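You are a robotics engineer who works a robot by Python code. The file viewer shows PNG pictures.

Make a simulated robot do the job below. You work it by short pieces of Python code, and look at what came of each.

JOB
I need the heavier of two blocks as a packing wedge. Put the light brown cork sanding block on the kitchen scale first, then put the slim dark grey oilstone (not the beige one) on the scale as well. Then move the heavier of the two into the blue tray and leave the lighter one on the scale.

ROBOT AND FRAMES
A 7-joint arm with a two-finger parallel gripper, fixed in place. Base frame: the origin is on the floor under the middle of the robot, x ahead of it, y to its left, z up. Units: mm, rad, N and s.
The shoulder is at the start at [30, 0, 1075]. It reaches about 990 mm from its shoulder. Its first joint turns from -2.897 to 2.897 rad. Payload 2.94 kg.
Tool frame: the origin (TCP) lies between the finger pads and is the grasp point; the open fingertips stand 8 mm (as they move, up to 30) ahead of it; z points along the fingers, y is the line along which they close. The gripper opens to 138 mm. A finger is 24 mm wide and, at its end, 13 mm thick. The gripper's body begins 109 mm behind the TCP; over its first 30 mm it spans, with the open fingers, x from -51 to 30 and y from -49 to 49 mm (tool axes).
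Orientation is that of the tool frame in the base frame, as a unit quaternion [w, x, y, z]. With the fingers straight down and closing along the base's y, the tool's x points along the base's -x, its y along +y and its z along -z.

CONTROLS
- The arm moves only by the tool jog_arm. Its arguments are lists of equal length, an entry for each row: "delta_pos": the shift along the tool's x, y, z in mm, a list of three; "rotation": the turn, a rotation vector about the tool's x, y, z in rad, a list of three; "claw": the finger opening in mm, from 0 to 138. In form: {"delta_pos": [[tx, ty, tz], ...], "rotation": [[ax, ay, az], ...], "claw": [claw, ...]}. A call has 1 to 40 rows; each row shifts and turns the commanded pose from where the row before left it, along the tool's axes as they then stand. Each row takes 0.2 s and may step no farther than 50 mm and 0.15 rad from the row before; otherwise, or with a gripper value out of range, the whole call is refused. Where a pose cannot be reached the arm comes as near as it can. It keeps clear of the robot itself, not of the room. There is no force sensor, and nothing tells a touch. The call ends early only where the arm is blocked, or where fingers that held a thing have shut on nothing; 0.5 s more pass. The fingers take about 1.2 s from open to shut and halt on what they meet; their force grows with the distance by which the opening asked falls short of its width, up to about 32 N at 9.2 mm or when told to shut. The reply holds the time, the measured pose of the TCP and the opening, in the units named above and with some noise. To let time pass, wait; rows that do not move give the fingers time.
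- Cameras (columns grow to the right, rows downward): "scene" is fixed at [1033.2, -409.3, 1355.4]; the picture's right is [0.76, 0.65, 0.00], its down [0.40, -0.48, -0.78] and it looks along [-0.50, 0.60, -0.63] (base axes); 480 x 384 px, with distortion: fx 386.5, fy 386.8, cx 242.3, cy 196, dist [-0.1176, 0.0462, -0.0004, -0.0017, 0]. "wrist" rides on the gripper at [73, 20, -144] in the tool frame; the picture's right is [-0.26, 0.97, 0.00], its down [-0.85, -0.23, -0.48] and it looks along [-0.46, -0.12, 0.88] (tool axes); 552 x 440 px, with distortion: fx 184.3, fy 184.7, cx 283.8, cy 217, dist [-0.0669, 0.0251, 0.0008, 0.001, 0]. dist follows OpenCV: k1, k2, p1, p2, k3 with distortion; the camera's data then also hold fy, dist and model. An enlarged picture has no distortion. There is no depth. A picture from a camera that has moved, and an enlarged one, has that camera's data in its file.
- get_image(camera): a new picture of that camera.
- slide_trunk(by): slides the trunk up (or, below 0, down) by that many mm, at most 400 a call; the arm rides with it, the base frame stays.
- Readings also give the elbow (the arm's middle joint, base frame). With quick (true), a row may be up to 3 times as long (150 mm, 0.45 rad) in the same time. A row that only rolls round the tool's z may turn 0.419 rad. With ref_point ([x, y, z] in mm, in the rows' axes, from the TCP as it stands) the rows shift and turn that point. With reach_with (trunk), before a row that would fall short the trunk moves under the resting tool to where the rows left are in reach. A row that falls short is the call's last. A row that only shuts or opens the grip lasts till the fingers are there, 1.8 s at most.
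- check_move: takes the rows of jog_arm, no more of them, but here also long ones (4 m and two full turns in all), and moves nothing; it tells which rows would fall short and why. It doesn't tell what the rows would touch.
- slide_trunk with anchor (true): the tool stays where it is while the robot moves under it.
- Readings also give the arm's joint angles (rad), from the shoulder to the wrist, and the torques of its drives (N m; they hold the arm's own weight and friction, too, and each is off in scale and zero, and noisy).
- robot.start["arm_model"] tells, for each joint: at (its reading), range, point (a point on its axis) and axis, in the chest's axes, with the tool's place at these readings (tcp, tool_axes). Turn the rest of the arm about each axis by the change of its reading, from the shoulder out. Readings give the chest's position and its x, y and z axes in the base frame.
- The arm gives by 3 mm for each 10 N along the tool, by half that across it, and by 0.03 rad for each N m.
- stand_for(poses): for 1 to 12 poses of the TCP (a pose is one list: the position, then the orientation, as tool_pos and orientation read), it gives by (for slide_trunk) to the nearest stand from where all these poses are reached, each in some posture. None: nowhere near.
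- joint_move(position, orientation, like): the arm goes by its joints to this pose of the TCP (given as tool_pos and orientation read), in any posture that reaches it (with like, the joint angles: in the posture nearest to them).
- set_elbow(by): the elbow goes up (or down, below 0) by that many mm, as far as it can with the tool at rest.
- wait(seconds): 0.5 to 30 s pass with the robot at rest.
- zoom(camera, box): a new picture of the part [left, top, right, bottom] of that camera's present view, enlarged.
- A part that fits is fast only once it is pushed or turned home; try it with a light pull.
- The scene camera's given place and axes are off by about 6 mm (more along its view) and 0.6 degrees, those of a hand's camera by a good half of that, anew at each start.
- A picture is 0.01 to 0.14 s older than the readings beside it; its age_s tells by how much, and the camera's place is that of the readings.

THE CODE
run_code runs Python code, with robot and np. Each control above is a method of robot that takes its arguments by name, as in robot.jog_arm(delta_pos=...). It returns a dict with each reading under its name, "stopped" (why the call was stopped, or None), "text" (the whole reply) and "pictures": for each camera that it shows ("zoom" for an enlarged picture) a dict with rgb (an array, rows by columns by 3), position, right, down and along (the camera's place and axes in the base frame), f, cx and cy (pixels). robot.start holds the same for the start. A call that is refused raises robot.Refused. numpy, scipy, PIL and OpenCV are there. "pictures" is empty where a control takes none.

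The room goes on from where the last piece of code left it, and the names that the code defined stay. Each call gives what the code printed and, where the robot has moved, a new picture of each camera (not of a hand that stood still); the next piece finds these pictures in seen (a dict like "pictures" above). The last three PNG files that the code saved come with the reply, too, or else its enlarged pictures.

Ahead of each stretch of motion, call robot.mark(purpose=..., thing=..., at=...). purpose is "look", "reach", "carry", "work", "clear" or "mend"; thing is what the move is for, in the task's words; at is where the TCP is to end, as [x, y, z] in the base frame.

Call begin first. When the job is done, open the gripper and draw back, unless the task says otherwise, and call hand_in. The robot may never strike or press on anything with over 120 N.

Request:
begin()

```text
The code runs in /workdir/runs/start0.
time_s: 0.0
tool_pos: [467.0, -42.4, 980.3]
orientation: [0.0, 0.0, 1.0, 0.001]
gripper_width: 138.1
joint angles: [0.047, 0.264, -0.059, 1.881, 0.019, 0.997, -0.115]
joint torques: [-0.36, -18.26, -0.22, -6.85, 0.07, -0.01, -0.09]
elbow: [156.3, -6.5, 1413.8]
trunk travel left (down, up): [-295.0, 159.0]
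chest position: [0.9, -0.5, 1073.5]
chest axes: [[1.0, 0.0004, 0.0], [-0.0004, 1.0, 0.0], [0.0, 0.0, 1.0]]
at 0 s; pictures: scene, wrist
```

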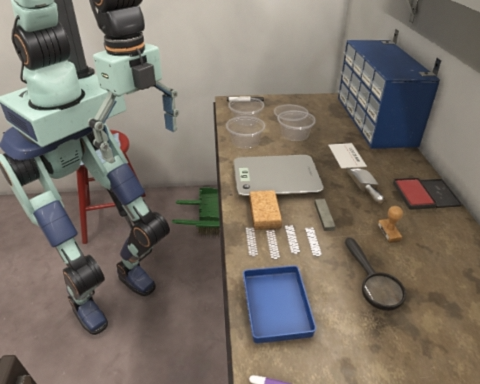

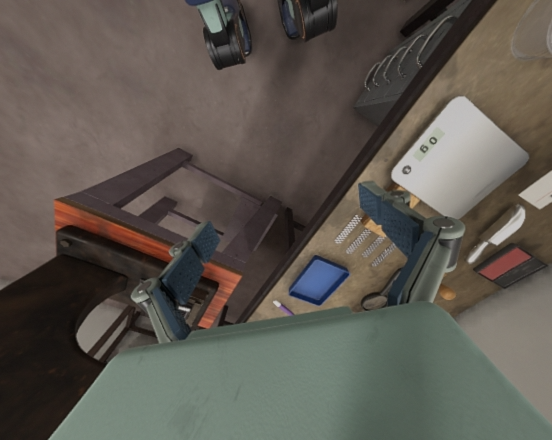

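```python
import numpy as np, cv2
from PIL import Image
print({k:v for k,v in robot.start.items() if k!='pictures'})
for c,p in robot.start['pictures'].items():
    print(c,{k:v for k,v in p.items() if k!='rgb'})
z1=robot.zoom(camera='scene',box=[215,140,375,268])
z2=robot.zoom(camera='scene',box=[200,40,480,264])
z3=robot.zoom(camera='scene',box=[200,200,430,384])
print(z1['text'])
print({k:(v if k!='rgb' else v.shape) for k,v in z1['pictures']['zoom'].items()})
```

```text
{'stopped': None, 'text': 'time_s: 0.0\ntool_pos: [467.0, -42.4, 980.3]\norientation: [0.0, 0.0, 1.0, 0.001]\ngripper_width: 138.1\njoint angles: [0.047, 0.264, -0.059, 1.881, 0.019, 0.997, -0.115]\njoint torques: [-0.36, -18.26, -0.22, -6.85, 0.07, -0.01, -0.09]\nelbow: [156.3, -6.5, 1413.8]\ntrunk travel left (down, up): [-295.0, 159.0]\nchest position: [0.9, -0.5, 1073.5]\nchest axes: [[1.0, 0.0004, 0.0], [-0.0004, 1.0, 0.0], [0.0, 0.0, 1.0]]', 'time_s': 0.0, 'tool_pos': [467.0, -42.4, 980.3], 'orientation': [0.0, 0.0, 1.0, 0.001], 'gripper_width': 138.1, 'joint angles': [0.047, 0.264, -0.059, 1.881, 0.019, 0.997, -0.115], 'joint torques': [-0.36, -18.26, -0.22, -6.85, 0.07, -0.01, -0.09], 'elbow': [156.3, -6.5, 1413.8], 'trunk travel left (down, up)': [-295.0, 159.0], 'chest position': [0.9, -0.5, 1073.5], 'chest axes': [[1.0, 0.0004, 0.0], [-0.0004, 1.0, 0.0], [0.0, 0.0, 1.0]], 'arm_model': {'at': [0.04643, 0.26285, -0.05986, 1.88181, 0.01868, 0.99728, -0.11467], 'range': [[-2.86234, 2.86234], [-1.46608, 2.05949], [-2.56563, 2.56563], [0.03491, 2.56563], [-2.86234, 2.86234], [-2.00713, 2.00713], [-3.00197, 3.00197]], 'point': [[30.0, 0.0, -140.0], [30.0, 0.0, 0.0], [58.0, -1.3, 104.3], [156.3, -7.9, 338.8], [268.3, -20.1, 306.7], [466.9, -42.9, 177.6], [466.9, -42.9, 107.6]], 'axis': [[0.0, 0.0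, -1.0], [0.0465, 0.9989, 0.0], [0.2596, -0.0121, 0.9656], [0.104, 0.9945, -0.0155], [0.8346, -0.0958, -0.5425], [0.1141, 0.9935, 0.0001], [0.0001, 0.0001, -1.0]], 'slides': [False, False, False, False, False, False, False], 'tcp': [466.9, -42.9, -94.4], 'tool_axes': [[-1.0, -0.0004, -0.0001], [-0.0004, 1.0, 0.0001], [0.0001, 0.0001, -1.0]]}}
scene {'position': array([1033.2, -409.3, 1355.4]), 'right': array([0.7638, 0.6455, 0.    ]), 'down': array([ 0.4041, -0.4781, -0.7798]), 'along': array([-0.5034,  0.5956, -0.626 ]), 'f': 386.5, 'cx': 242.3, 'cy': 196.0, 'fy': 386.8, 'dist': array([-0.1176,  0.0462, -0.0004, -0.0017,  0.    ]), 'model': 'radial', 'age_s': 0.081}
wrist {'position': array([ 393.6,  -23.7, 1125.5]), 'right': array([ 2.621e-01,  9.651e-01, -6.000e-04]), 'down': array([ 0.8492, -0.2303,  0.4752]), 'along': array([ 0.4584, -0.1251, -0.88  ]), 'f': 184.3, 'cx': 283.8, 'cy': 217.0, 'fy': 184.7, 'dist': array([-0.0669,  0.0251,  0.0008,  0.001 ,  0.    ]), 'model': 'radial', 'age_s': 0.088}
2.95 times; it has an f, cx and cy of its own
{'position': array([1033.2, -409.3, 1355.4]), 'right': array([0.7638, 0.6455, 0.    ]), 'down': array([ 0.4041, -0.4781, -0.7798]), 'along': array([-0.5034,  0.5956, -0.626 ]), 'f': 1139.5, 'cx': 80.8, 'cy': 167.6, 'age_s': 0.081, 'rgb': (384, 480, 3)}
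at 0 s; pictures: 002_zoom.png, 003_zoom.png, 004_zoom.png
```

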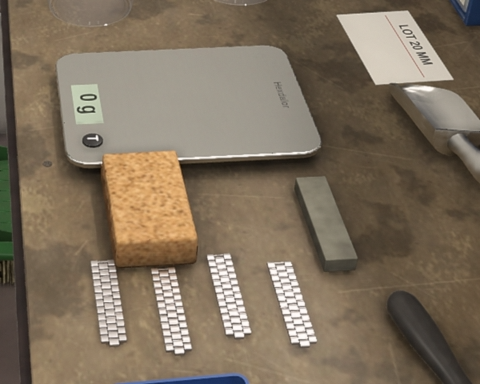

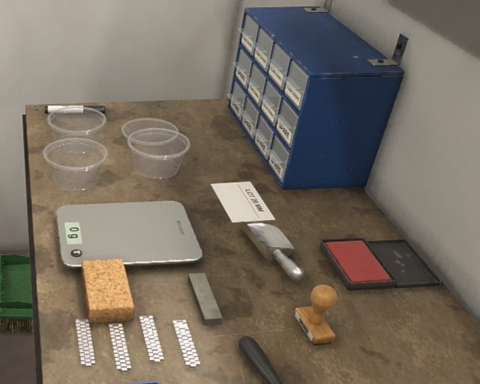

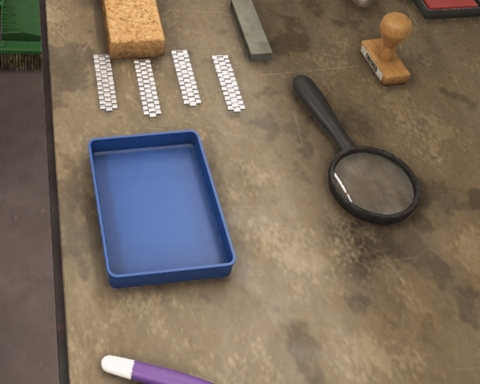

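```python
w1=robot.zoom(camera='wrist',box=[372,80,552,224])
w2=robot.zoom(camera='wrist',box=[260,185,440,329])
w3=robot.zoom(camera='wrist',box=[392,180,552,308])
for w in (w1,w2,w3): print({k:(v if k!='rgb' else v.shape) for k,v in w['pictures']['zoom'].items()})
```

```text
{'position': array([ 393.6,  -23.7, 1125.5]), 'right': array([ 2.621e-01,  9.651e-01, -6.000e-04]), 'down': array([ 0.8492, -0.2303,  0.4752]), 'along': array([ 0.4584, -0.1251, -0.88  ]), 'f': 544.1, 'cx': -260.5, 'cy': 421.8, 'age_s': 0.088, 'rgb': (443, 552, 3)}
{'position': array([ 393.6,  -23.7, 1125.5]), 'right': array([ 2.621e-01,  9.651e-01, -6.000e-04]), 'down': array([ 0.8492, -0.2303,  0.4752]), 'along': array([ 0.4584, -0.1251, -0.88  ]), 'f': 543.7, 'cx': 71.9, 'cy': 98.6, 'age_s': 0.088, 'rgb': (443, 552, 3)}
{'position': array([ 393.6,  -23.7, 1125.5]), 'right': array([ 2.621e-01,  9.651e-01, -6.000e-04]), 'down': array([ 0.8492, -0.2303,  0.4752]), 'along': array([ 0.4584, -0.1251, -0.88  ]), 'f': 612.7, 'cx': -362.5, 'cy': 128.6, 'age_s': 0.088, 'rgb': (443, 552, 3)}
at 0 s; pictures: 005_zoom.png, 006_zoom.png, 007_zoom.png
```

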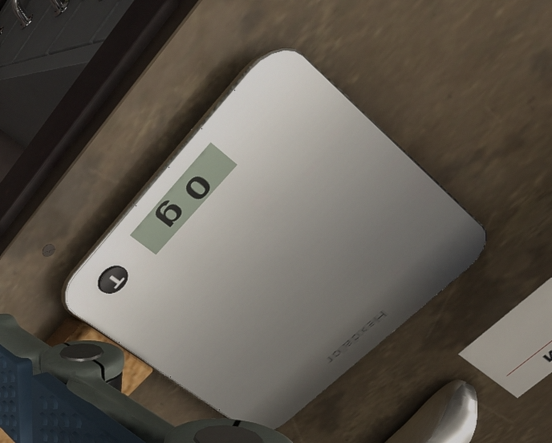

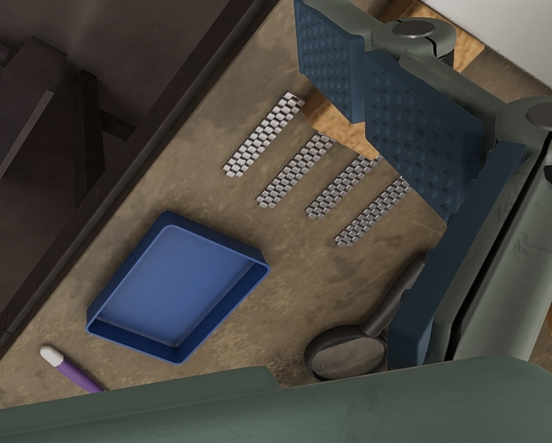

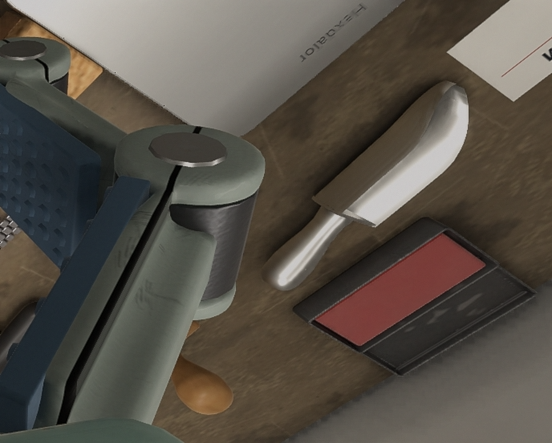

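```python
def ray(p,u,v):
    if 'dist' in p and p.get('dist') is not None:
        K=np.array([[p['f'],0,p['cx']],[0,p.get('fy',p['f']),p['cy']],[0,0,1]])
        x,y=cv2.undistortPoints(np.array([[[u,v]]],float),K,np.array(p['dist']))[0,0]
    else:
        x,y=(u-p['cx'])/p['f'],(v-p['cy'])/p['f']
    d=np.array(p['along'])+x*np.array(p['right'])+y*np.array(p['down'])
    return np.array(p['position'],float),d/np.linalg.norm(d)
def tri(*obs):
    A=np.zeros((3,3));b=np.zeros(3);R=[]
    for p,u,v in obs:
        o,d=ray(p,u,v);M=np.eye(3)-np.outer(d,d);A+=M;b+=M@o;R.append((o,M))
    X=np.linalg.solve(A,b)
    return X.round(1),[round(float(np.linalg.norm(M@(X-o))),1) for o,M in R]
def onz(p,u,v,z):
    o,d=ray(p,u,v);return o+d*(z-o[2])/d[2]
def proj(p,X):
    d=np.array(X,float)-p['position'];x=d@p['right']/(d@p['along']);y=d@p['down']/(d@p['along'])
    if 'dist' in p:
        k1,k2,p1,p2,k3=p['dist'];r2=x*x+y*y;s=1+k1*r2+k2*r2*r2
        x,y=x*s+2*p1*x*y+p2*(r2+2*x*x),y*s+p1*(r2+2*y*y)+2*p2*x*y
    return np.array([p['cx']+p['f']*x,p['cy']+p.get('fy',p['f'])*y])
Z=lambda r:r['pictures']['zoom']
Z1,Z2,Z3,W1,W2,W3=map(Z,(z1,z2,z3,w1,w2,w3))
print('T',tri((Z1,92.5,140.5),(W1,113,279)))
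print('disp',tri((Z1,71,85.5),(W1,211.5,142.5)),tri((Z1,99,84),(W1,237,164)),tri((Z1,104,123),(W1,156,254)),tri((Z1,76,124.5),(W1,131,235)))
print('card',tri((Z1,376,84.5),(W1,458.5,353)),tri((Z1,453,79.5),(W1,517,397.5)))
print('band ends',tri((Z1,114,346),(W2,227,174)),tri((Z1,180,354),(W2,262,206)),tri((Z1,239,337),(W2,310,218)),tri((Z1,305,346),(W2,340,246)))
print('tray',tri((Z3,90,140),(W2,165,211)),tri((Z3,196,132),(W2,269,267)),tri((Z3,233,262),(W2,180,364)),tri((Z3,109,277),(W2,86,330)))
print('pen',tri((Z3,103,363),(W2,43,348)))
s1=robot.zoom(camera='scene',box=[230,175,310,239])
s2=robot.zoom(camera='scene',box=[285,180,365,244])
s3=robot.zoom(camera='scene',box=[228,135,333,219])
S1,S2,S3=map(Z,(s1,s2,s3))
```

```text
T (array([541.9, 189.1, 765. ]), [1.5, 1.5])
disp (array([473.3, 241.1, 764.2]), [1.7, 1.7]) (array([490.3, 259.6, 762.8]), [0.7, 0.7]) (array([532.7, 215.7, 764.1]), [1.4, 1.4]) (array([515.7, 198.5, 764.5]), [1.9, 1.9])
card (array([673.6, 448.7, 745.9]), [2.2, 2.2]) (array([725.4, 502.7, 746.8]), [2.6, 2.6])
band ends (array([694.3,  30. , 748.3]), [1.2, 1.2]) (array([735.3,  54.2, 749.6]), [2.0, 2.0]) (array([758.5,  93.5, 751.1]), [2.1, 2.1]) (array([799. , 117.5, 750.9]), [2.6, 2.6])
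tray (array([710.7, -25.3, 762. ]), [2.2, 2.2]) (array([789.3,  49.8, 769.3]), [1.2, 1.2]) (array([895.1, -50.6, 772.4]), [2.5, 2.5]) (array([ 823.6, -129.1,  771.5]), [2.4, 2.4])
pen (array([ 859.7, -182.5,  754.8]), [1.2, 1.2])
at 0 s; pictures: 008_zoom.png, 009_zoom.png, 010_zoom.png
```

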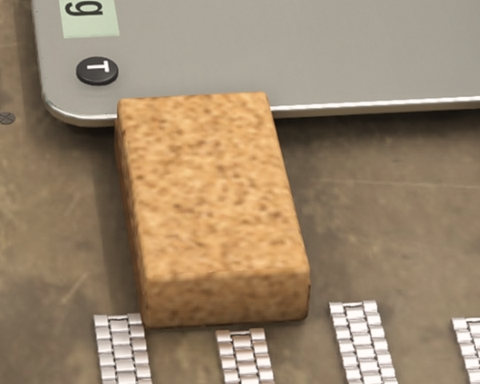

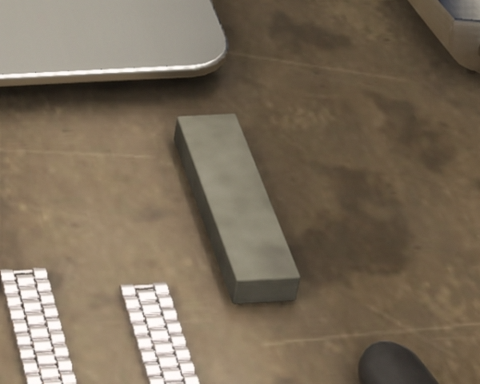

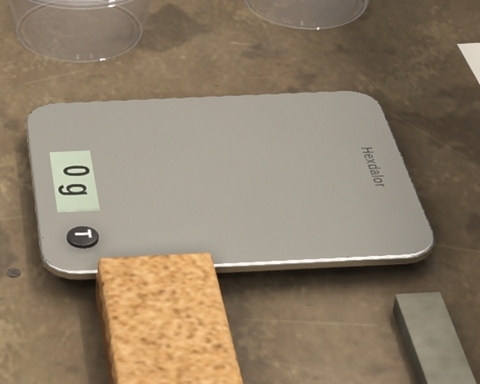

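```python
np.set_printoptions(precision=1,suppress=True)
zt=747
def height(p,bot,top):
    B=onz(p,*bot,zt);o,d=ray(p,*top)
    t=((B-o)[:2]@d[:2])/(d[:2]@d[:2]);return B,(o+t*d)
print(height(S1,(145,326),(143,279)),height(S1,(307,319),(309,270)))
print(height(S2,(235,302),(236,282)),height(S2,(296,299),(298,278)))
def rect(p,pts,z):
    P=np.array([onz(p,*q,z) for q in pts]);print(P,'c',P.mean(0))
    for i in range(4):
        e=P[(i+1)%4]-P[i];print('  len',round(np.linalg.norm(e),1),'ang',round(np.degrees(np.arctan2(e[1],e[0])),1))
    return P
cork=rect(S1,[(118,99),(267,92),(309,270),(143,279)],777)
stone=rect(S2,[(178,117),(235,115),(298,278),(236,282)],760)
scale=rect(S3,[(26,104),(375,90),(441,257),(45,274)],764)
tray=rect(Z3,[(88,138),(197,130),(235,264),(108,279)],769)
print(onz(S3,83,236,765))
o1=robot.zoom(camera='scene',box=[205,80,345,192])
o2=robot.zoom(camera='scene',box=[330,264,480,384])
o3=robot.zoom(camera='wrist',box=[402,0,552,120])
```

```text
(array([643.2,  94.4, 747. ]), array([642.2,  93.6, 771.2])) (array([687.9, 137.3, 747. ]), array([687.2, 136.8, 772.1]))
(array([768.6, 193.8, 747. ]), array([767.7, 193.4, 757.3])) (array([785.7, 210.4, 747. ]), array([784.9, 210.1, 757.8]))
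[[570.6 166.1 777. ]
 [614.1 208.9 777. ]
 [690.1 132.3 777. ]
 [646.1  88.6 777. ]] c [630.3 149.  777. ]
  len 61.0 ang 44.6
  len 108.0 ang -45.2
  len 62.0 ang -135.2
  len 108.2 ang 134.2
[[699.1 261.7 760. ]
 [716.5 278.1 760. ]
 [785.8 207.9 760. ]
 [768.8 190.7 760. ]] c [742.6 234.6 760. ]
  len 23.9 ang 43.3
  len 98.6 ang -45.4
  len 24.1 ang -134.5
  len 99.5 ang 134.5
[[428.3 269.5 764. ]
 [584.  421.9 764. ]
 [702.8 301.2 764. ]
 [546.8 149.8 764. ]] c [565.5 285.6 764. ]
  len 217.8 ang 44.4
  len 169.4 ang -45.5
  len 217.4 ang -135.9
  len 168.4 ang 134.7
[[ 711.8  -26.9  769. ]
 [ 788.4   51.4  769. ]
 [ 896.   -51.9  769. ]
 [ 822.4 -132.2  769. ]] c [804.7 -39.9 769. ]
  len 109.5 ang 45.6
  len 149.1 ang -43.8
  len 109.0 ang -132.5
  len 152.8 ang 136.4
[541.7 188.1 765. ]
at 0 s; pictures: 011_zoom.png, 012_zoom.png, 013_zoom.png
```

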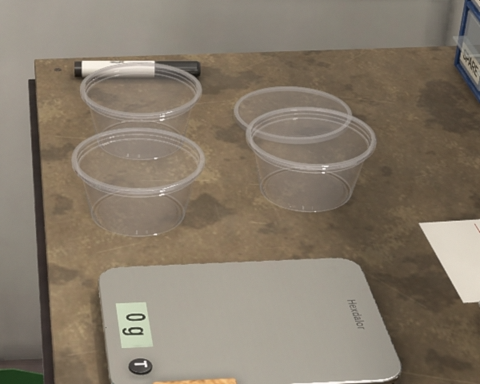

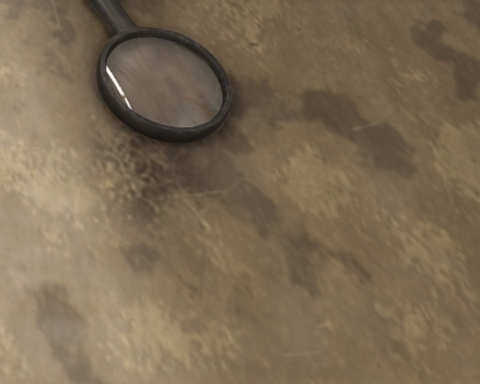

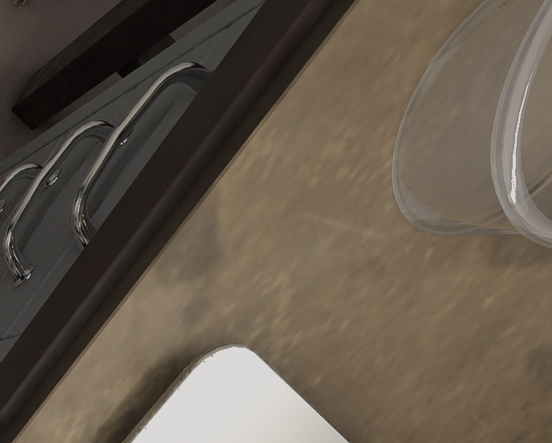

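```python
from scipy.spatial.transform import Rotation as Rot, Slerp
A=np.array([1,1,0])/2**.5; B=np.array([1,-1,0])/2**.5; U=np.array([0,0,1.])
def Rq(q): return Rot.from_quat([q[1],q[2],q[3],q[0]]).as_matrix()
def qR(R):
    q=Rot.from_matrix(R).as_quat();return [float(q[3]),float(q[0]),float(q[1]),float(q[2])]
def ori(yaw_deg,lean_deg):
    t=np.radians(yaw_deg);f=np.radians(lean_deg)
    y=np.array([np.cos(t),np.sin(t),0]);b=np.array([np.sin(t),-np.cos(t),0])
    z=np.sin(f)*b-np.cos(f)*U
    return np.column_stack([np.cross(y,z),y,z])
m=robot.start['arm_model'];P=np.array(m['point'])
print('links',np.linalg.norm(P[3]-P[1]),np.linalg.norm(P[5]-P[3]))
cur={'p':np.array(robot.start['tool_pos']),'R':Rq(robot.start['orientation'])}
def rows_from(poses,p=None,R=None):
    p=cur['p'] if p is None else p;R=cur['R'] if R is None else R
    dp=[];ro=[];cl=[]
    for q,S,c in poses:
        dp.append((R.T@(q-p)).tolist());ro.append(Rot.from_matrix(R.T@S).as_rotvec().tolist());cl.append(float(c));p,R=q,S
    return dict(delta_pos=dp,rotation=ro,claw=cl)
for lean in (0,20,25,30,35):
    R=ori(44.6,lean)
    tip=np.array([741,237,753.]);g=tip-26*R[:,2]
    tip2=np.array([805,-40,756.]);g2=tip2-26*R[:,2]
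    r=robot.check_move(**rows_from([(g+60*U,R,50),(g,R,50),(g2+60*U,R,50),(g2,R,50)]))
    print(lean,np.linalg.norm(g-272*R[:,2]-[30,0,1074]),np.linalg.norm(g2-272*R[:,2]-[30,0,1074]),r['text'])
g1=robot.zoom(camera='scene',box=[60,30,230,166])
g2=robot.zoom(camera='scene',box=[85,85,185,165])
G0=Z(g2)
```

```text
links 361.6621904484902 351.68565509556964
0 749.8126432649692 776.2892502154078 would fall short: row 1, 2, 3, 4 (row 1: the arm is stretched; short by 45.0 mm and 0.087 rad; no clear posture reaches the last pose from here; it does with the tool turned by [0.0, -0.524, 0.0] rad about the base axes; with reach_with the robot looks for a place from which the rows are in reach)
20 711.6110367355332 705.2118383830051 every row is in reach
25 704.9128980950439 690.0311766456241 every row is in reach
30 699.5478902914563 676.2893901386428 every row is in reach
35 695.5880848619215 664.1833893684334 every row is in reach
at 0 s; pictures: scene, wrist, 019_zoom.png, 020_zoom.png
```

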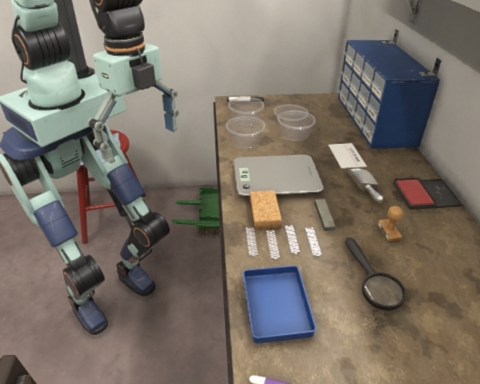

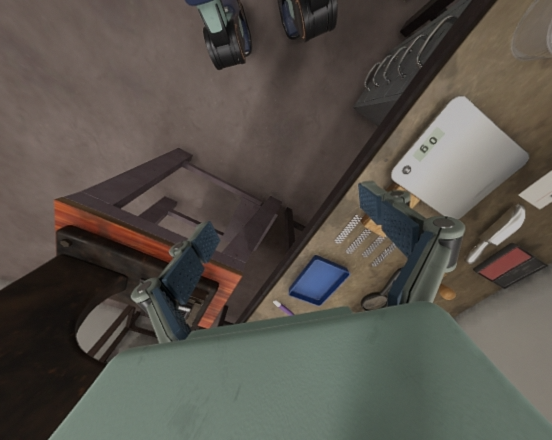

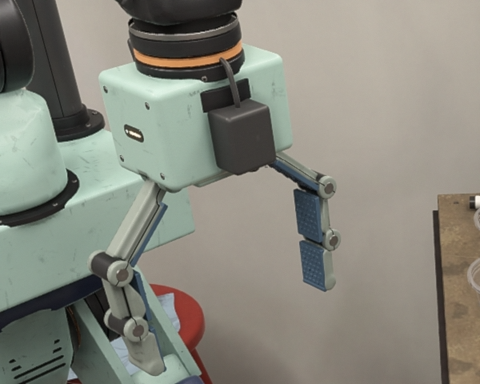

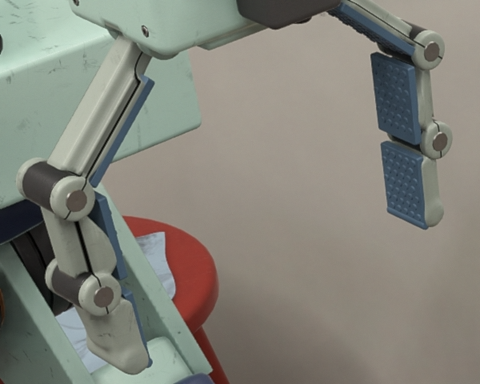

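```python
for sy in (1,-1):
    for sx in (1,-1):
        X=cur['p']+cur['R']@np.array([12*sx,69*sy,8]);print(sx,sy,proj(G0,X),proj(W2,X))
cur['c']=138.
from scipy.interpolate import splprep, splev
def bez(P,t):
    P=[np.array(p,float) for p in P]
    while len(P)>1:P=[(1-t)*P[i]+t*P[i+1] for i in range(len(P)-1)]
    return P[0]
def path(ctrl,R1=None,c1=None,step=35,n=None,rwin=(0,1),cwin=(0,1)):
    p0,R0,c0=cur['p'],cur['R'],cur['c']
    R1=R0 if R1 is None else R1;c1=c0 if c1 is None else c1
    pts=np.array([bez([p0]+list(ctrl),t) for t in np.linspace(0,1,400)])
    s=np.r_[0,np.cumsum(np.linalg.norm(np.diff(pts,axis=0),axis=1))]
    rv=Rot.from_matrix(R0.T@R1).as_rotvec()
    if n is None:n=int(max(2,np.ceil(1.5*s[-1]/step),np.ceil(1.5*np.linalg.norm(rv)/(rwin[1]-rwin[0])/0.13)))
    out=[]
    for i in range(1,n+1):
        t=i/n;u=3*t*t-2*t**3
        p=np.array([np.interp(u*s[-1],s,pts[:,k]) for k in range(3)])
        w=lambda win:float(np.clip((u-win[0])/(win[1]-win[0]),0,1))
        out.append((p,R0@Rot.from_rotvec(rv*w(rwin)).as_matrix(),c0+(c1-c0)*w(cwin)))
    return out
last={}
def go(poses):
    r=robot.jog_arm(**rows_from(poses))
    cur['p'],cur['R'],cur['c']=poses[-1]
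    last['r']=r
    print('stopped',r['stopped'],'| cmd',cur['p'],'meas',r['tool_pos'],'rot err',np.round(Rot.from_matrix(cur['R'].T@Rq(r['orientation'])).as_rotvec()*1000),'w',r['gripper_width'],'t',r['time_s'])
    print(' q',r['joint angles'],'tau',r['joint torques'],'chest',r['chest position'])
    return r
Rc=ori(44.6,0)
robot.mark(purpose='reach',thing='light brown cork sanding block',at=[626,154,780])
r=go(path([[600,122,960],[626,154,860]],Rc,96,step=42))
```

```text
1 1 [383.5 202.5] [296.8 -13.2]
-1 1 [420.  219.7] [302.4  60.3]
1 -1 [116.9 331.9] [-141.9   96.9]
-1 -1 [153.  353.4] [-110.7  156.9]
stopped None | cmd [626. 154. 860.] meas [625.2, 153.7, 859.9] rot err [ 1.  2. -0.] w 96.5 t 2.6
 q [-0.328, 0.873, -0.133, 1.241, 0.119, 1.037, 0.976] tau [0.12, -31.13, -0.6, -6.8, 0.15, -0.1, -0.16] chest [1.0, -0.5, 1073.5]
at 3 s; pictures: scene, wrist
```

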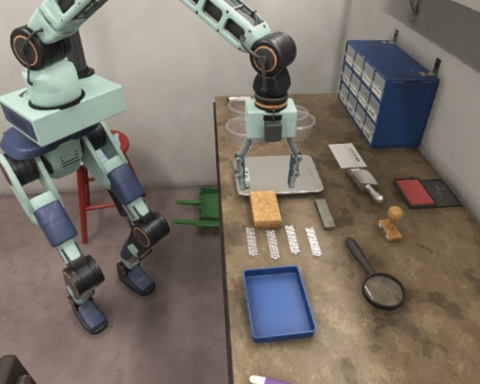

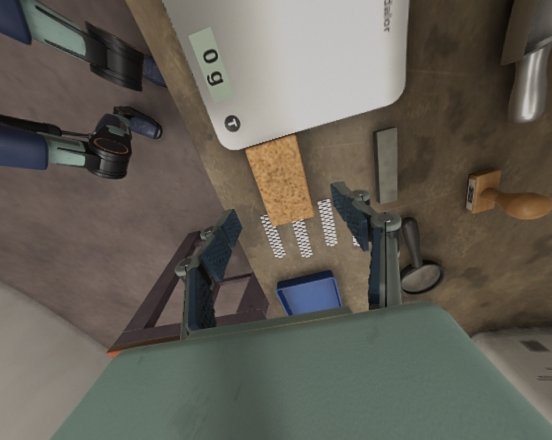

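```python
r1=r;seen1=dict(seen)
V1=Z(robot.zoom(camera='wrist',box=[190,110,380,262]))
V2=Z(robot.zoom(camera='wrist',box=[325,115,450,215]))
G1=Z(robot.zoom(camera='scene',box=[220,145,330,233]))
```

```text
at 3 s; pictures: 024_zoom.png, 025_zoom.png, 026_zoom.png
```

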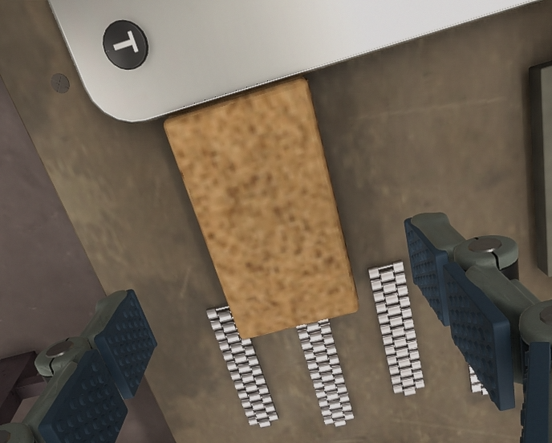

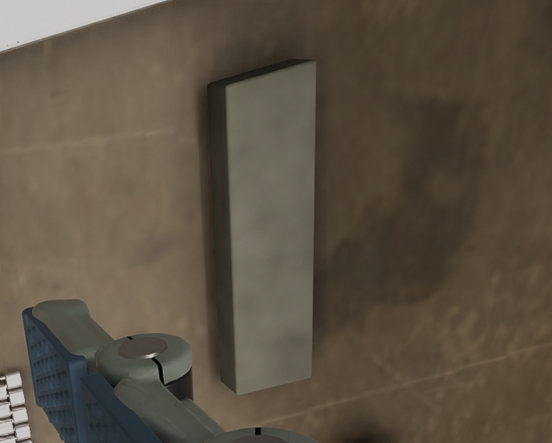

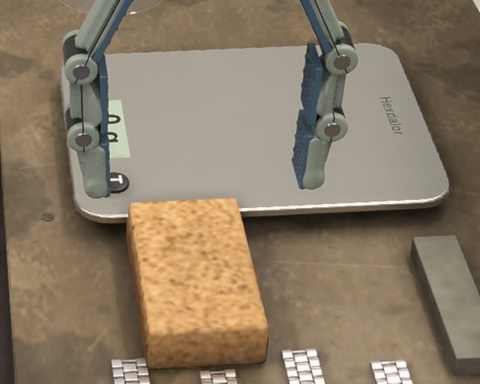

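```python
V3=Z(robot.zoom(camera='wrist',box=[140,15,310,151]))
V4=Z(robot.zoom(camera='wrist',box=[260,245,360,325]))
V5=Z(robot.zoom(camera='wrist',box=[185,160,385,320]))
```

```text
at 3 s; pictures: 027_zoom.png, 028_zoom.png, 029_zoom.png
```

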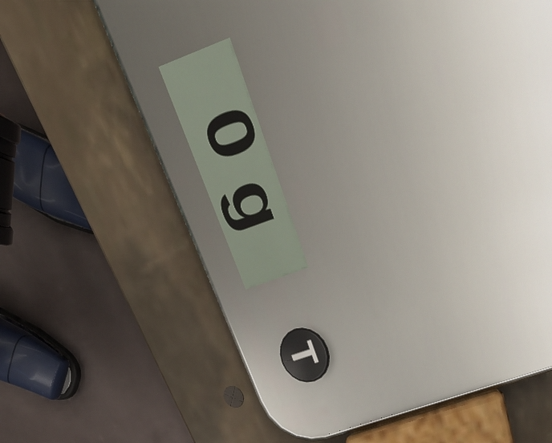

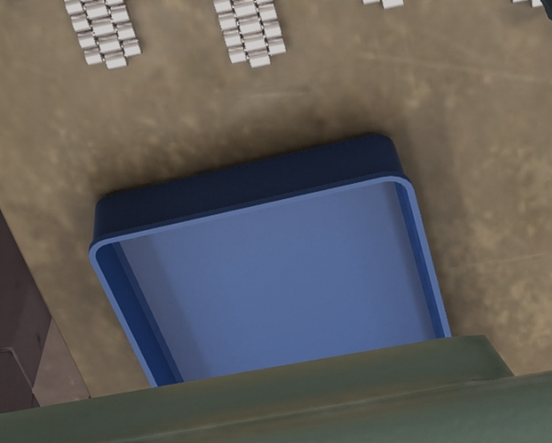

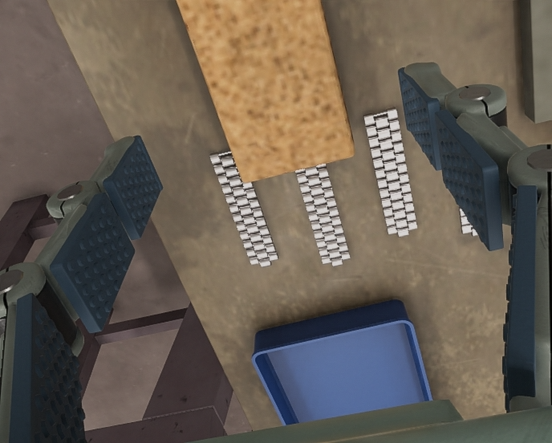

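```python
from scipy.optimize import least_squares
pose0=(np.array(robot.start['tool_pos']),Rq(robot.start['orientation']))
pose1=(np.array(r1['tool_pos']),Rq(r1['orientation']))
cams={}  # id(pic)-> None(scene) or pose index
POSES=[pose0,pose1]
def reg(k,*ps):
    for p in ps: p['k']=k
reg(None,Z1,Z2,Z3,S1,S2,S3,G0,G1);reg(0,W1,W2,W3);reg(1,V1,V2,V3,V4,V5)
OBS={'T':[(S1,97,70),(W1,113,279),(V1,125.5,44.5)],
'screw':[(G1,48,216.5),(W1,48,250),(V1,60,83.5)],
'd1':[(S3,50,152),(W1,211.5,142.5),(V3,159,67)],
'd2':[(S3,91,150.5),(W1,237,164),(V3,230,38)],
'd3':[(S3,99,210),(W1,156,254),(V3,309,268)],
'd4':[(S3,57,212),(W1,131,235),(V3,246,289)],
'b1':[(Z1,114,346),(W2,227,175),(V1,265,427)],
'b2':[(Z1,180,354),(W2,262,207),(V1,339,426)],
'b3':[(Z1,239,337),(W2,310,219),(V1,409,394)],
'c1':[(S1,118,99),(V1,163,122)],'c2':[(S1,267,92),(V1,306,77)],'c3':[(S1,309,270),(V1,358,311)],'c4':[(S1,143,279),(V1,242,339)],
's1':[(S2,178,117),(V2,226,85)],'s2':[(S2,235,115),(V2,316,60)],'s3':[(S2,298,278),(V2,311,378)],'s4':[(S2,236,282),(V2,237,394)],
's4b':[(S2,235,302),(V2,221,381)],'s1b':[(S2,175,139),(V2,208,84)],
'k1':[(Z1,376,84.5),(W1,458.5,353)],'k2':[(Z1,453,79.5),(W1,517,397.5)],
't1':[(Z3,90,140),(W2,165,211),(V4,93,246)],'t2':[(Z3,196,132),(W2,269,267),(V4,407,178)],
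't3':[(Z3,233,262),(W2,180,364)],'t4':[(Z3,109,277),(W2,86,330)]}
# tool-fixed points: (pic, pose idx, tool point, u, v, tip-key)
TOOL=[(G0,0,[12,69],388,211,None),(G0,0,[-12,69],424,229,None),(G0,0,[-12,-69],153,365,None),
(G1,1,[-12,-48.2],110,195,'e96'),(G1,1,[-12,48.2],299,187,'e96'),
(V1,1,[12,48.2],404,221,'e96'),(V1,1,[-12,48.2],412,279,'e96'),(V1,1,[12,-48.2],133,290,'e96'),(V1,1,[-12,-48.2],157,346,'e96')]
def corr(p,x):
    q=dict(p);k=p['k']
    if k is None: dR=Rot.from_rotvec(x[3:6]).as_matrix();dt=x[0:3]
    else:
        R=POSES[k][1];e=x[12+6*k:18+6*k] if 18+6*k<=NP[0] else np.zeros(6)
        dR=Rot.from_rotvec(R@x[9:12]+e[3:]).as_matrix();dt=R@x[6:9]+e[:3]
    q['position']=p['position']+dt
    for a in('right','down','along'):q[a]=dR@p[a]
    return q
NP=[0]
def BA():
    names=list(OBS);tk=sorted({t[5] for t in TOOL if t[5]});NP[0]=n0=12+6*len(POSES)
    x0=np.r_[np.zeros(n0),np.concatenate([tri(*OBS[n])[0] for n in names]),[22]*len(tk)]
    sig=np.r_[[5]*3,[.008]*3,[2.5]*3,[.005]*3,([.5]*3+[.0015]*3)*len(POSES)]
    def f(x):
        res=[x[:n0]/sig];C={}
        def cc(p):
            if id(p) not in C:C[id(p)]=corr(p,x)
            return C[id(p)]
        for i,n in enumerate(names):
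            X=x[n0+3*i:n0+3*i+3]
            for p,u,v in OBS[n]:res.append((proj(cc(p),X)-[u,v])/(2.5 if n[0] in 'ct' else 1.2))
        for p,k,xy,u,v,key in TOOL:
            e=8 if key is None else x[n0+3*len(names)+tk.index(key)]
            res.append((proj(cc(p),POSES[k][0]+POSES[k][1]@np.r_[xy,e])-[u,v])/3)
        return np.concatenate(res)
    s=least_squares(f,x0,loss='soft_l1',x_scale='jac');x=s.x
    sd=np.sqrt(np.diag(np.linalg.inv(s.jac.T@s.jac)))
    print('cost',s.cost,'scene',x[:3],x[3:6]*1000,'wrist',x[6:9],x[9:12]*1000)
    PT={n:x[n0+3*i:n0+3*i+3] for i,n in enumerate(names)}
    for i,n in enumerate(names):print(n,PT[n],sd[n0+3*i:n0+3*i+3])
    print(dict(zip(tk,x[n0+3*len(names):].round(1))),sd[n0+3*len(names):],'tool res',s.fun[-2*len(TOOL):]*3)
    return x,PT
X,PT=BA()
```

```text
cost 17.199421730810577 scene [-4.1  3.9  0.4] [2.2 0.2 3.2] wrist [2.3 1.  1.1] [-1.9  5.5  0.1]
T [536.6 190.2 767.8] [0.8 0.9 2. ]
screw [512.7 158.7 748.9] [0.9 0.9 2. ]
d1 [468.5 241.6 767.5] [1.  1.1 2. ]
d2 [485.1 258.6 766.8] [1.  1.1 2.1]
d3 [527.6 216.  767.1] [0.9 0.9 2.1]
d4 [510.6 199.3 767.4] [0.9 0.9 2. ]
b1 [688.4  32.1 750.3] [0.9 0.9 2.3]
b2 [728.8  56.2 751. ] [1.1 1.  2.4]
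b3 [751.7  96.6 750.9] [1.  0.9 2.5]
c1 [562.6 172.3 776.3] [1.  1.1 2.3]
c2 [605.6 216.  775.8] [1.  1.1 2.4]
c3 [682.6 138.4 776.3] [1.1 1.2 2.3]
c4 [639.  95. 776.] [1.2 1.2 2.2]
s1 [691.9 267.3 760.5] [0.9 1.  2.4]
s2 [709.3 284.4 760.5] [0.9 1.  2.5]
s3 [779.5 213.4 761.2] [1.  0.9 2.4]
s4 [762.3 196.7 760.5] [0.9 0.9 2.4]
s4b [762.3 196.9 749.5] [1.  0.9 2.4]
s1b [692.1 267.1 748.8] [0.9 1.  2.5]
k1 [667.6 448.8 748.3] [1.5 2.3 3.2]
k2 [719.1 502.8 749.2] [1.7 2.5 3.4]
t1 [710.6 -25.3 769.5] [1.7 2.3 3.2]
t2 [784.2  52.8 769.9] [1.7 1.5 2.9]
t3 [888.7 -47.  771.4] [2.3 2.2 4. ]
t4 [ 817.2 -125.3  770.5] [2.3 2.1 3.7]
{'e96': np.float64(23.5)} [1.9] tool res [-0.7  1.  -0.2  0.5  2.1 -1.1 -0.1 -0.3 -1.  -0.5 -1.  -1.3  1.1  4.1
 -0.5 -1.1  0.2 -1.4]
at 3 s; pictures: none, as the robot has not moved
```

```python
cc_=np.mean([PT[k] for k in('c1','c2','c3','c4')],0);print(cc_)
gc=np.array([cc_[0]+.4,cc_[1]+.2,783.])
robot.mark(purpose='reach',thing='light brown cork sanding block',at=gc.tolist())
ps=path([gc],Rc,80,step=25)
ps.append((gc,Rc,54))
r=go(ps);r2=r
G2=Z(robot.zoom(camera='scene',box=[225,165,315,237]))
V6=Z(robot.zoom(camera='wrist',box=[160,110,400,302]))
V7=Z(robot.zoom(camera='wrist',box=[340,100,510,236]))
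```

```text
[622.5 155.4 776.1]
stopped None | cmd [622.9 155.6 783. ] meas [623.1, 154.4, 782.8] rot err [ 1.  2. -0.] w 62.2 t 4.7
 q [-0.326, 0.984, -0.122, 1.265, 0.131, 0.901, 0.969] tau [-0.12, -31.0, -1.29, -6.29, 0.06, -0.11, -0.07] chest [0.9, -0.5, 1073.5]
at 5 s; pictures: scene, wrist, 031_zoom.png, 032_zoom.png, 033_zoom.png
```

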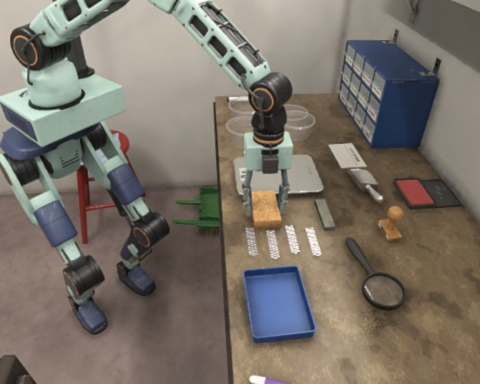

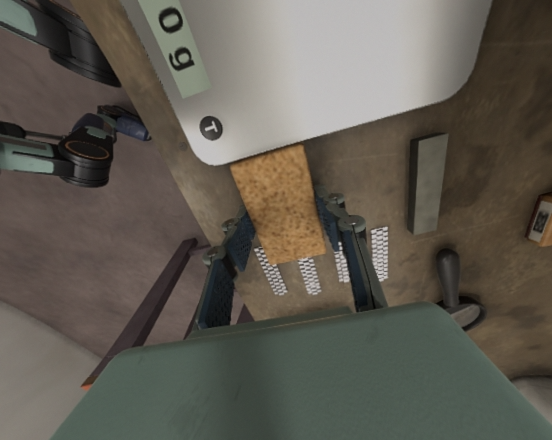

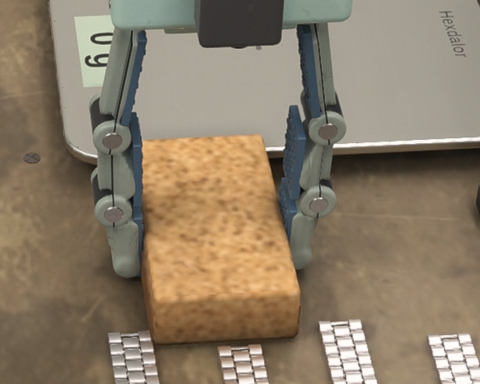

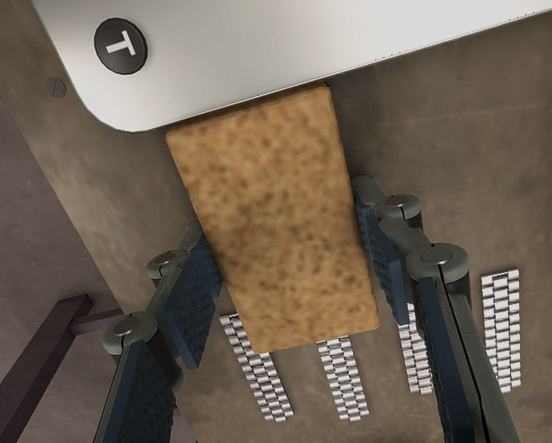

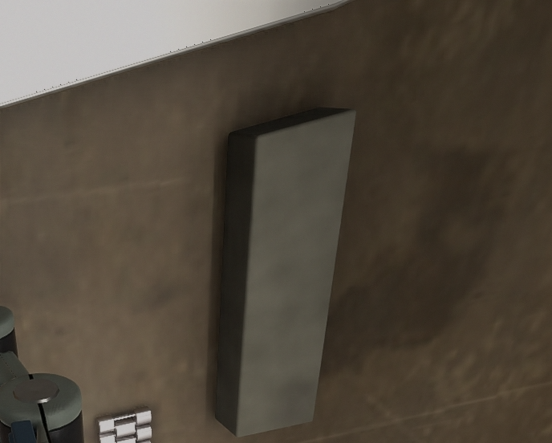

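```python
POSES.append((np.array(r2['tool_pos']),Rq(r2['orientation'])));reg(2,V6,V7);reg(None,G2)
OBS['T'].append((V6,121,46));OBS['screw'].append((V6,56,88))
OBS['b1'].append((V6,281,421));OBS['b2'].append((V6,355,420))
for k,uv in dict(s1=(256,136),s2=(356,109),s3=(313,422),s4=(237,437),s4b=(216,421),s1b=(229,133)).items():OBS[k].append((V7,*uv))
TOOL.append((G2,2,[-12,-31.1],141,276,'e62'))
X,PT=BA()
scale=rect(corr(S3,X),[(26,104),(375,90),(441,257),(45,274)],PT['d2'][2]);sc=scale.mean(0)
for k in('T','d2','d3'):print(k,(PT[k]-sc)@A,(PT[k]-sc)@B)
O1=Z(o1);reg(None,O1)
zt=PT['screw'][2]
print('tub',height(corr(O1,X),(139,211),(138,159)),height(corr(O1,X),(308,187),(311,139)),onz(corr(O1,X),138,194,800),onz(corr(O1,X),313,173,800))
```

```text
cost 21.497667280244883 scene [-4.5  4.4  1. ] [ 0.9 -0.2  3. ] wrist [2.9 1.9 1.1] [-0.   4.7  0.6]
T [536.4 190.3 767.2] [0.7 0.8 1.8]
screw [512.6 158.7 748.4] [0.8 0.9 1.9]
d1 [468.2 241.8 766.9] [1. 1. 2.]
d2 [484.9 258.8 766.1] [1. 1. 2.]
d3 [527.4 216.1 766.6] [0.8 0.9 2. ]
d4 [510.4 199.4 766.9] [0.8 0.9 1.9]
b1 [688.3  31.9 750.2] [0.8 0.8 2.1]
b2 [728.4  55.9 750.7] [1.  0.9 2.2]
b3 [751.7  96.4 750.7] [1.  0.9 2.3]
c1 [562.5 172.3 775.9] [1.  1.1 2.2]
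c2 [605.6 216.  775.3] [1.  1.1 2.3]
c3 [682.6 138.3 776.1] [1.  1.2 2.2]
c4 [639.   94.9 775.8] [1.2 1.2 2.1]
s1 [691.8 267.1 759.9] [0.8 0.9 2.2]
s2 [709.3 284.4 759.9] [0.9 0.9 2.3]
s3 [779.6 213.5 760.9] [1.  0.9 2.2]
s4 [762.4 196.6 760.3] [0.9 0.8 2.2]
s4b [762.2 196.4 749.3] [0.9 0.9 2.2]
s1b [692.  267.  748.2] [0.8 0.9 2.3]
k1 [667.5 448.8 747.4] [1.5 2.2 3. ]
k2 [719.2 502.8 748.2] [1.7 2.4 3.1]
t1 [710.6 -25.5 769.6] [1.6 2.3 3. ]
t2 [784.2  52.6 769.9] [1.6 1.4 2.7]
t3 [888.7 -47.2 771.6] [2.2 2.2 3.7]
t4 [ 817.2 -125.6  770.7] [2.3 2.  3.6]
{'e62': np.float64(30.1), 'e96': np.float64(23.8)} [2.5 1.8] tool res [-0.9  0.8 -0.4  0.3  1.9 -0.8  0.  -0.2 -0.9 -0.5 -1.4 -1.   0.8  4.3
 -0.4 -1.   0.2 -1.4  2.2  0. ]
[[422.5 272.  766.1]
 [577.4 425.  766.1]
 [696.6 304.6 766.1]
 [541.3 152.7 766.1]] c [559.5 288.6 766.1]
  len 217.7 ang 44.6
  len 169.4 ang -45.3
  len 217.2 ang -135.6
  len 168.4 ang 134.9
T -85.76445394309367 53.22993521283463
d2 -73.80770991114937 -31.67876264024583
d3 -73.90486998063186 28.593701061715887
tub (array([370.5, 386.9, 748.4]), array([369.6, 386.1, 801.3])) (array([462.8, 523.1, 748.4]), array([461.5, 522.2, 798. ])) [407.6 340.7 800. ] [500.3 467.5 800. ]
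at 5 s; pictures: none, as the robot has not moved
```

```python
pc=sc-22*A;pc[2]=801.3
robot.mark(purpose='carry',thing='light brown cork sanding block',at=pc.tolist())
ps=path([gc+75*U,pc+60*U,pc],Rc,54,step=28)
print(np.array([p[0] for p in ps]))
r=go(ps);r3=r
G3=Z(robot.zoom(camera='scene',box=[228,135,333,219]))
V8=Z(robot.zoom(camera='wrist',box=[140,100,400,308]))
```

```text
[[622.8 155.7 787.5]
 [621.4 157.7 799.7]
 [616.5 165.1 815.8]
 [606.7 179.6 830.4]
 [593.5 199.2 839.9]
 [578.9 220.9 843.1]
 [564.8 241.9 840.1]
 [553.1 259.3 831. ]
 [546.2 269.7 817.6]
 [544.  272.8 805.8]
 [543.9 273.  801.3]]
stopped None | cmd [543.9 273.  801.3] meas [542.7, 273.4, 800.0] rot err [ 1.  2. -0.] w 62.2 t 7.4
 q [-0.567, 0.874, -0.124, 1.431, 0.129, 0.845, 1.194] tau [0.08, -28.82, -1.16, -6.4, 0.05, 0.07, -0.08] chest [0.9, -0.5, 1073.5]
at 7 s; pictures: scene, wrist, 036_zoom.png, 037_zoom.png
```

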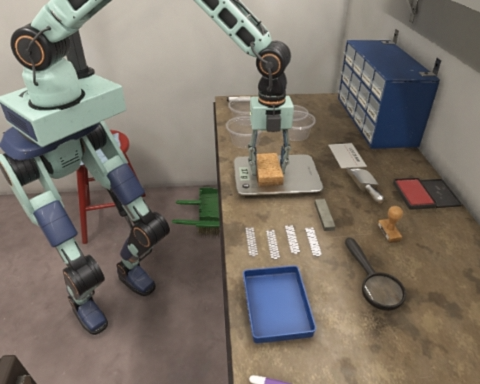

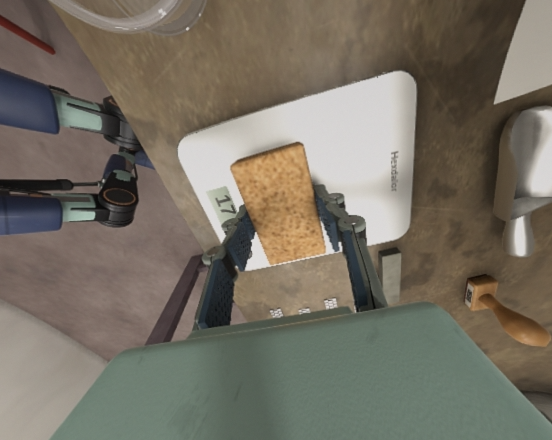

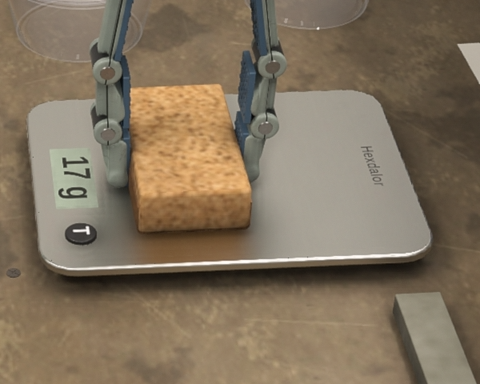

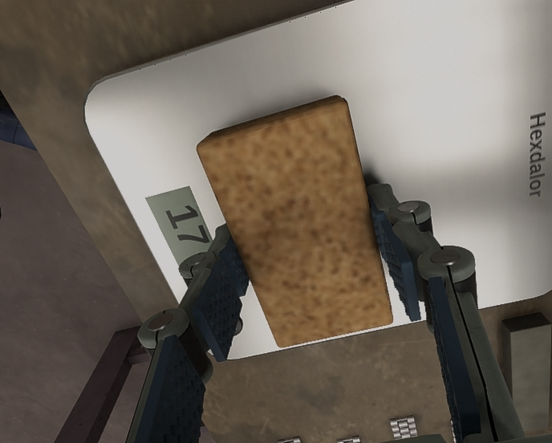

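```python
Rs=ori(44.9,30)
st=np.mean([PT[k] for k in('s1','s2','s3','s4')],0)
tip=st+4*B;tip[2]=757.3
gs=tip-30*Rs[:,2];print(st,gs,np.linalg.norm(gs-272*Rs[:,2]-[30,0,1074]))
pre=gs+35*U
save=dict(cur);cur['c']=80.
ps=path([pc+85*U,pre+65*U,pre],Rs,48,step=32,rwin=(.13,.95),cwin=(.25,.85))
cur.update(save)
print(np.array([np.r_[p[0]+29*p[1][:,2],(p[0]-pc)@A,p[2]] for p in ps]))
print(robot.check_move(**rows_from(ps))['text'])
robot.mark(purpose='clear',thing='light brown cork sanding block',at=pc.tolist())
go([(pc,Rc,80.)])
robot.mark(purpose='reach',thing='slim dark grey oilstone',at=gs.tolist())
r=go(ps);r4=r
G4=Z(robot.zoom(camera='scene',box=[228,135,333,219]))
G5=Z(robot.zoom(camera='scene',box=[285,170,365,234]))
V9=Z(robot.zoom(camera='wrist',box=[205,125,365,253]))
```

```text
[735.8 240.4 760.3] [728.  248.2 783.3] 695.8169373916186
[[544.1 273.  777.    0.1  80. ]
 [546.8 272.6 789.8   1.8  80. ]
 [557.  270.9 806.7   7.8  80. ]
 [577.6 267.  822.   19.6  79.5]
 [605.  262.  832.4  35.4  73.3]
 [635.6 256.5 837.6  53.2  66.7]
 [666.6 251.  837.6  71.2  60.1]
 [695.3 245.8 832.8  87.8  53.8]
 [718.6 241.6 823.1 101.4  48.3]
 [733.2 238.8 809.9 109.7  48. ]
 [737.9 238.  797.9 112.4  48. ]
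 [738.2 237.9 793.2 112.6  48. ]]
every row is in reach
stopped None | cmd [543.9 273.  801.3] meas [542.8, 273.4, 800.0] rot err [ 1.  2. -0.] w 79.9 t 8.1
 q [-0.567, 0.874, -0.124, 1.429, 0.129, 0.845, 1.194] tau [-0.18, -29.43, -1.13, -6.1, 0.07, -0.02, -0.1] chest [0.9, -0.5, 1073.5]
stopped None | cmd [728.  248.2 818.3] meas [727.3, 246.1, 818.1] rot err [3. 2. 2.] w 48.1 t 10.9
 q [-0.642, 1.3, -0.396, 0.66, -0.143, 1.084, 1.403] tau [-0.3, -35.84, -3.48, -6.81, -0.93, -0.25, -0.11] chest [1.0, -0.5, 1073.5]
at 11 s; pictures: scene, wrist, 042_zoom.png, 043_zoom.png, 044_zoom.png
```

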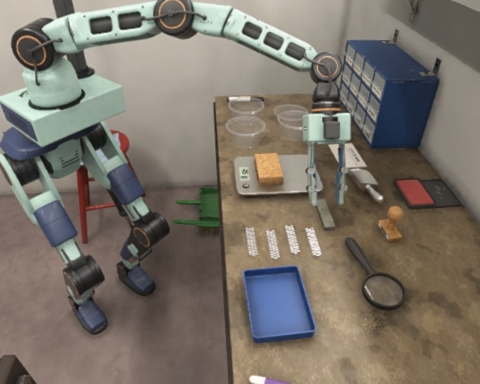

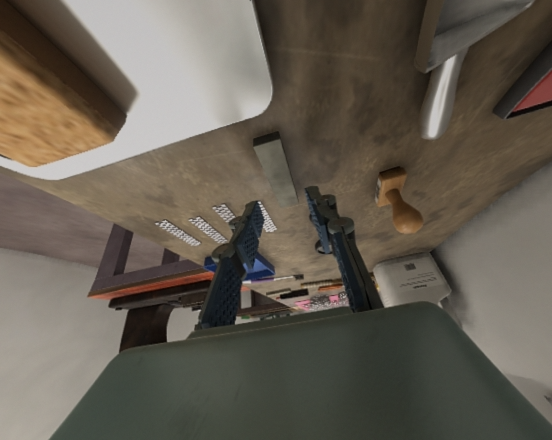

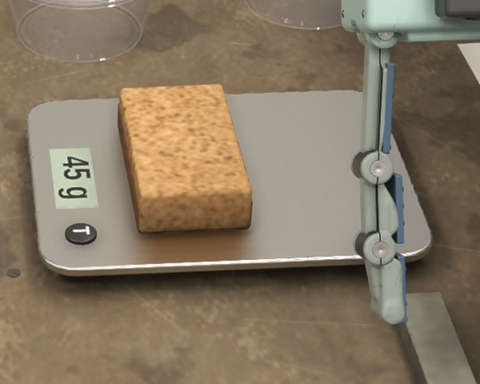

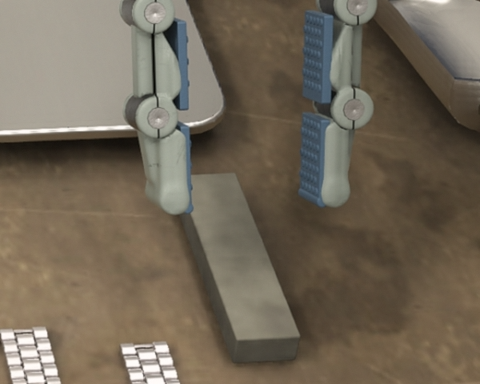

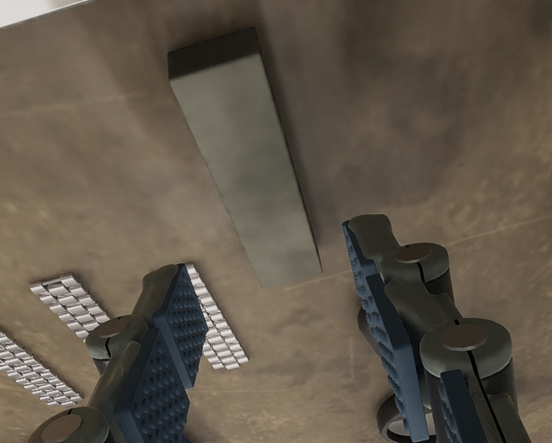

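```python
POSES.append((np.array(r4['tool_pos']),Rq(r4['orientation'])));reg(3,V9);reg(None,G4,G5)
for k,uv in dict(s1=(168,81),s2=(260,52),s3=(323,273),s4=(262,287),s1b=(167,52)).items():OBS[k].append((V9,*uv))
TOOL+= [(G5,3,[-12,-24],192,211,'e48'),(G5,3,[-12,24],319,207,'e48'),(G5,3,[12,24],301,198,'e48'),(V9,3,[12,24],342,222,'e48'),(V9,3,[12,-24],186,264,'e48'),(V9,3,[-12,-24],208,325,'e48')]
X,PT=BA()
F1=Z(robot.zoom(camera='wrist',box=[250,250,350,330]))
F2=Z(robot.zoom(camera='wrist',box=[80,210,250,346]))
F3=Z(robot.zoom(camera='scene',box=[228,145,308,209]))
```

```text
cost 25.630055569353377 scene [-5.5  5.5 -0. ] [ 2.2 -0.7  4.1] wrist [2.9 1.6 0.4] [ 0.1  3.5 -0.1]
T [536.5 189.9 768.4] [0.6 0.7 1.3]
screw [512.7 158.3 749.6] [0.7 0.8 1.3]
d1 [468.4 241.2 768. ] [0.8 0.9 1.5]
d2 [485.  258.2 767.2] [0.8 0.9 1.5]
d3 [527.5 215.6 767.7] [0.7 0.8 1.4]
d4 [510.6 198.9 768. ] [0.7 0.8 1.4]
b1 [688.2  31.8 751.6] [0.8 0.8 1.4]
b2 [728.3  55.8 752.1] [0.9 0.9 1.5]
b3 [751.4  96.3 752.1] [0.8 0.9 1.6]
c1 [562.5 171.9 777. ] [0.9 1.  1.7]
c2 [605.4 215.5 776.5] [0.9 1.  1.8]
c3 [682.4 138.1 777.3] [1.  1.1 1.7]
c4 [639.   94.7 777. ] [1.1 1.1 1.6]
s1 [691.2 266.4 761.8] [0.6 0.6 1.3]
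s2 [709.  283.9 761.1] [0.7 0.6 1.3]
s3 [779.2 213.3 762.2] [0.7 0.7 1.3]
s4 [761.8 196.3 761.9] [0.7 0.7 1.3]
s4b [761.7 196.1 750.8] [0.7 0.7 1.4]
s1b [691.5 266.5 749.6] [0.6 0.6 1.3]
k1 [667.  447.7 749.2] [1.4 1.8 2.1]
k2 [718.4 501.5 750.1] [1.6 2.  2.2]
t1 [710.5 -25.5 771. ] [1.6 2.3 2.5]
t2 [783.9  52.6 771.3] [1.6 1.4 2.1]
t3 [888.2 -47.1 773.4] [2.1 2.1 3.1]
t4 [ 817.  -125.3  772.4] [2.2 2.  3. ]
{'e48': np.float64(30.6), 'e62': np.float64(29.0), 'e96': np.float64(22.8)} [1.5 2.1 1.4] tool res [-0.8  0.9 -0.2  0.5  1.1 -0.8  0.4 -0.5  0.1 -0.6 -0.4 -1.4  1.6  4.
 -0.1 -1.5  0.6 -1.8  2.6  0.   1.8  1.9 -1.6  0.2 -2.7 -1.4 -2.1  1.
 -0.7 -2.1  1.4  3.5]
at 11 s; pictures: 046_zoom.png, 047_zoom.png, 048_zoom.png
```

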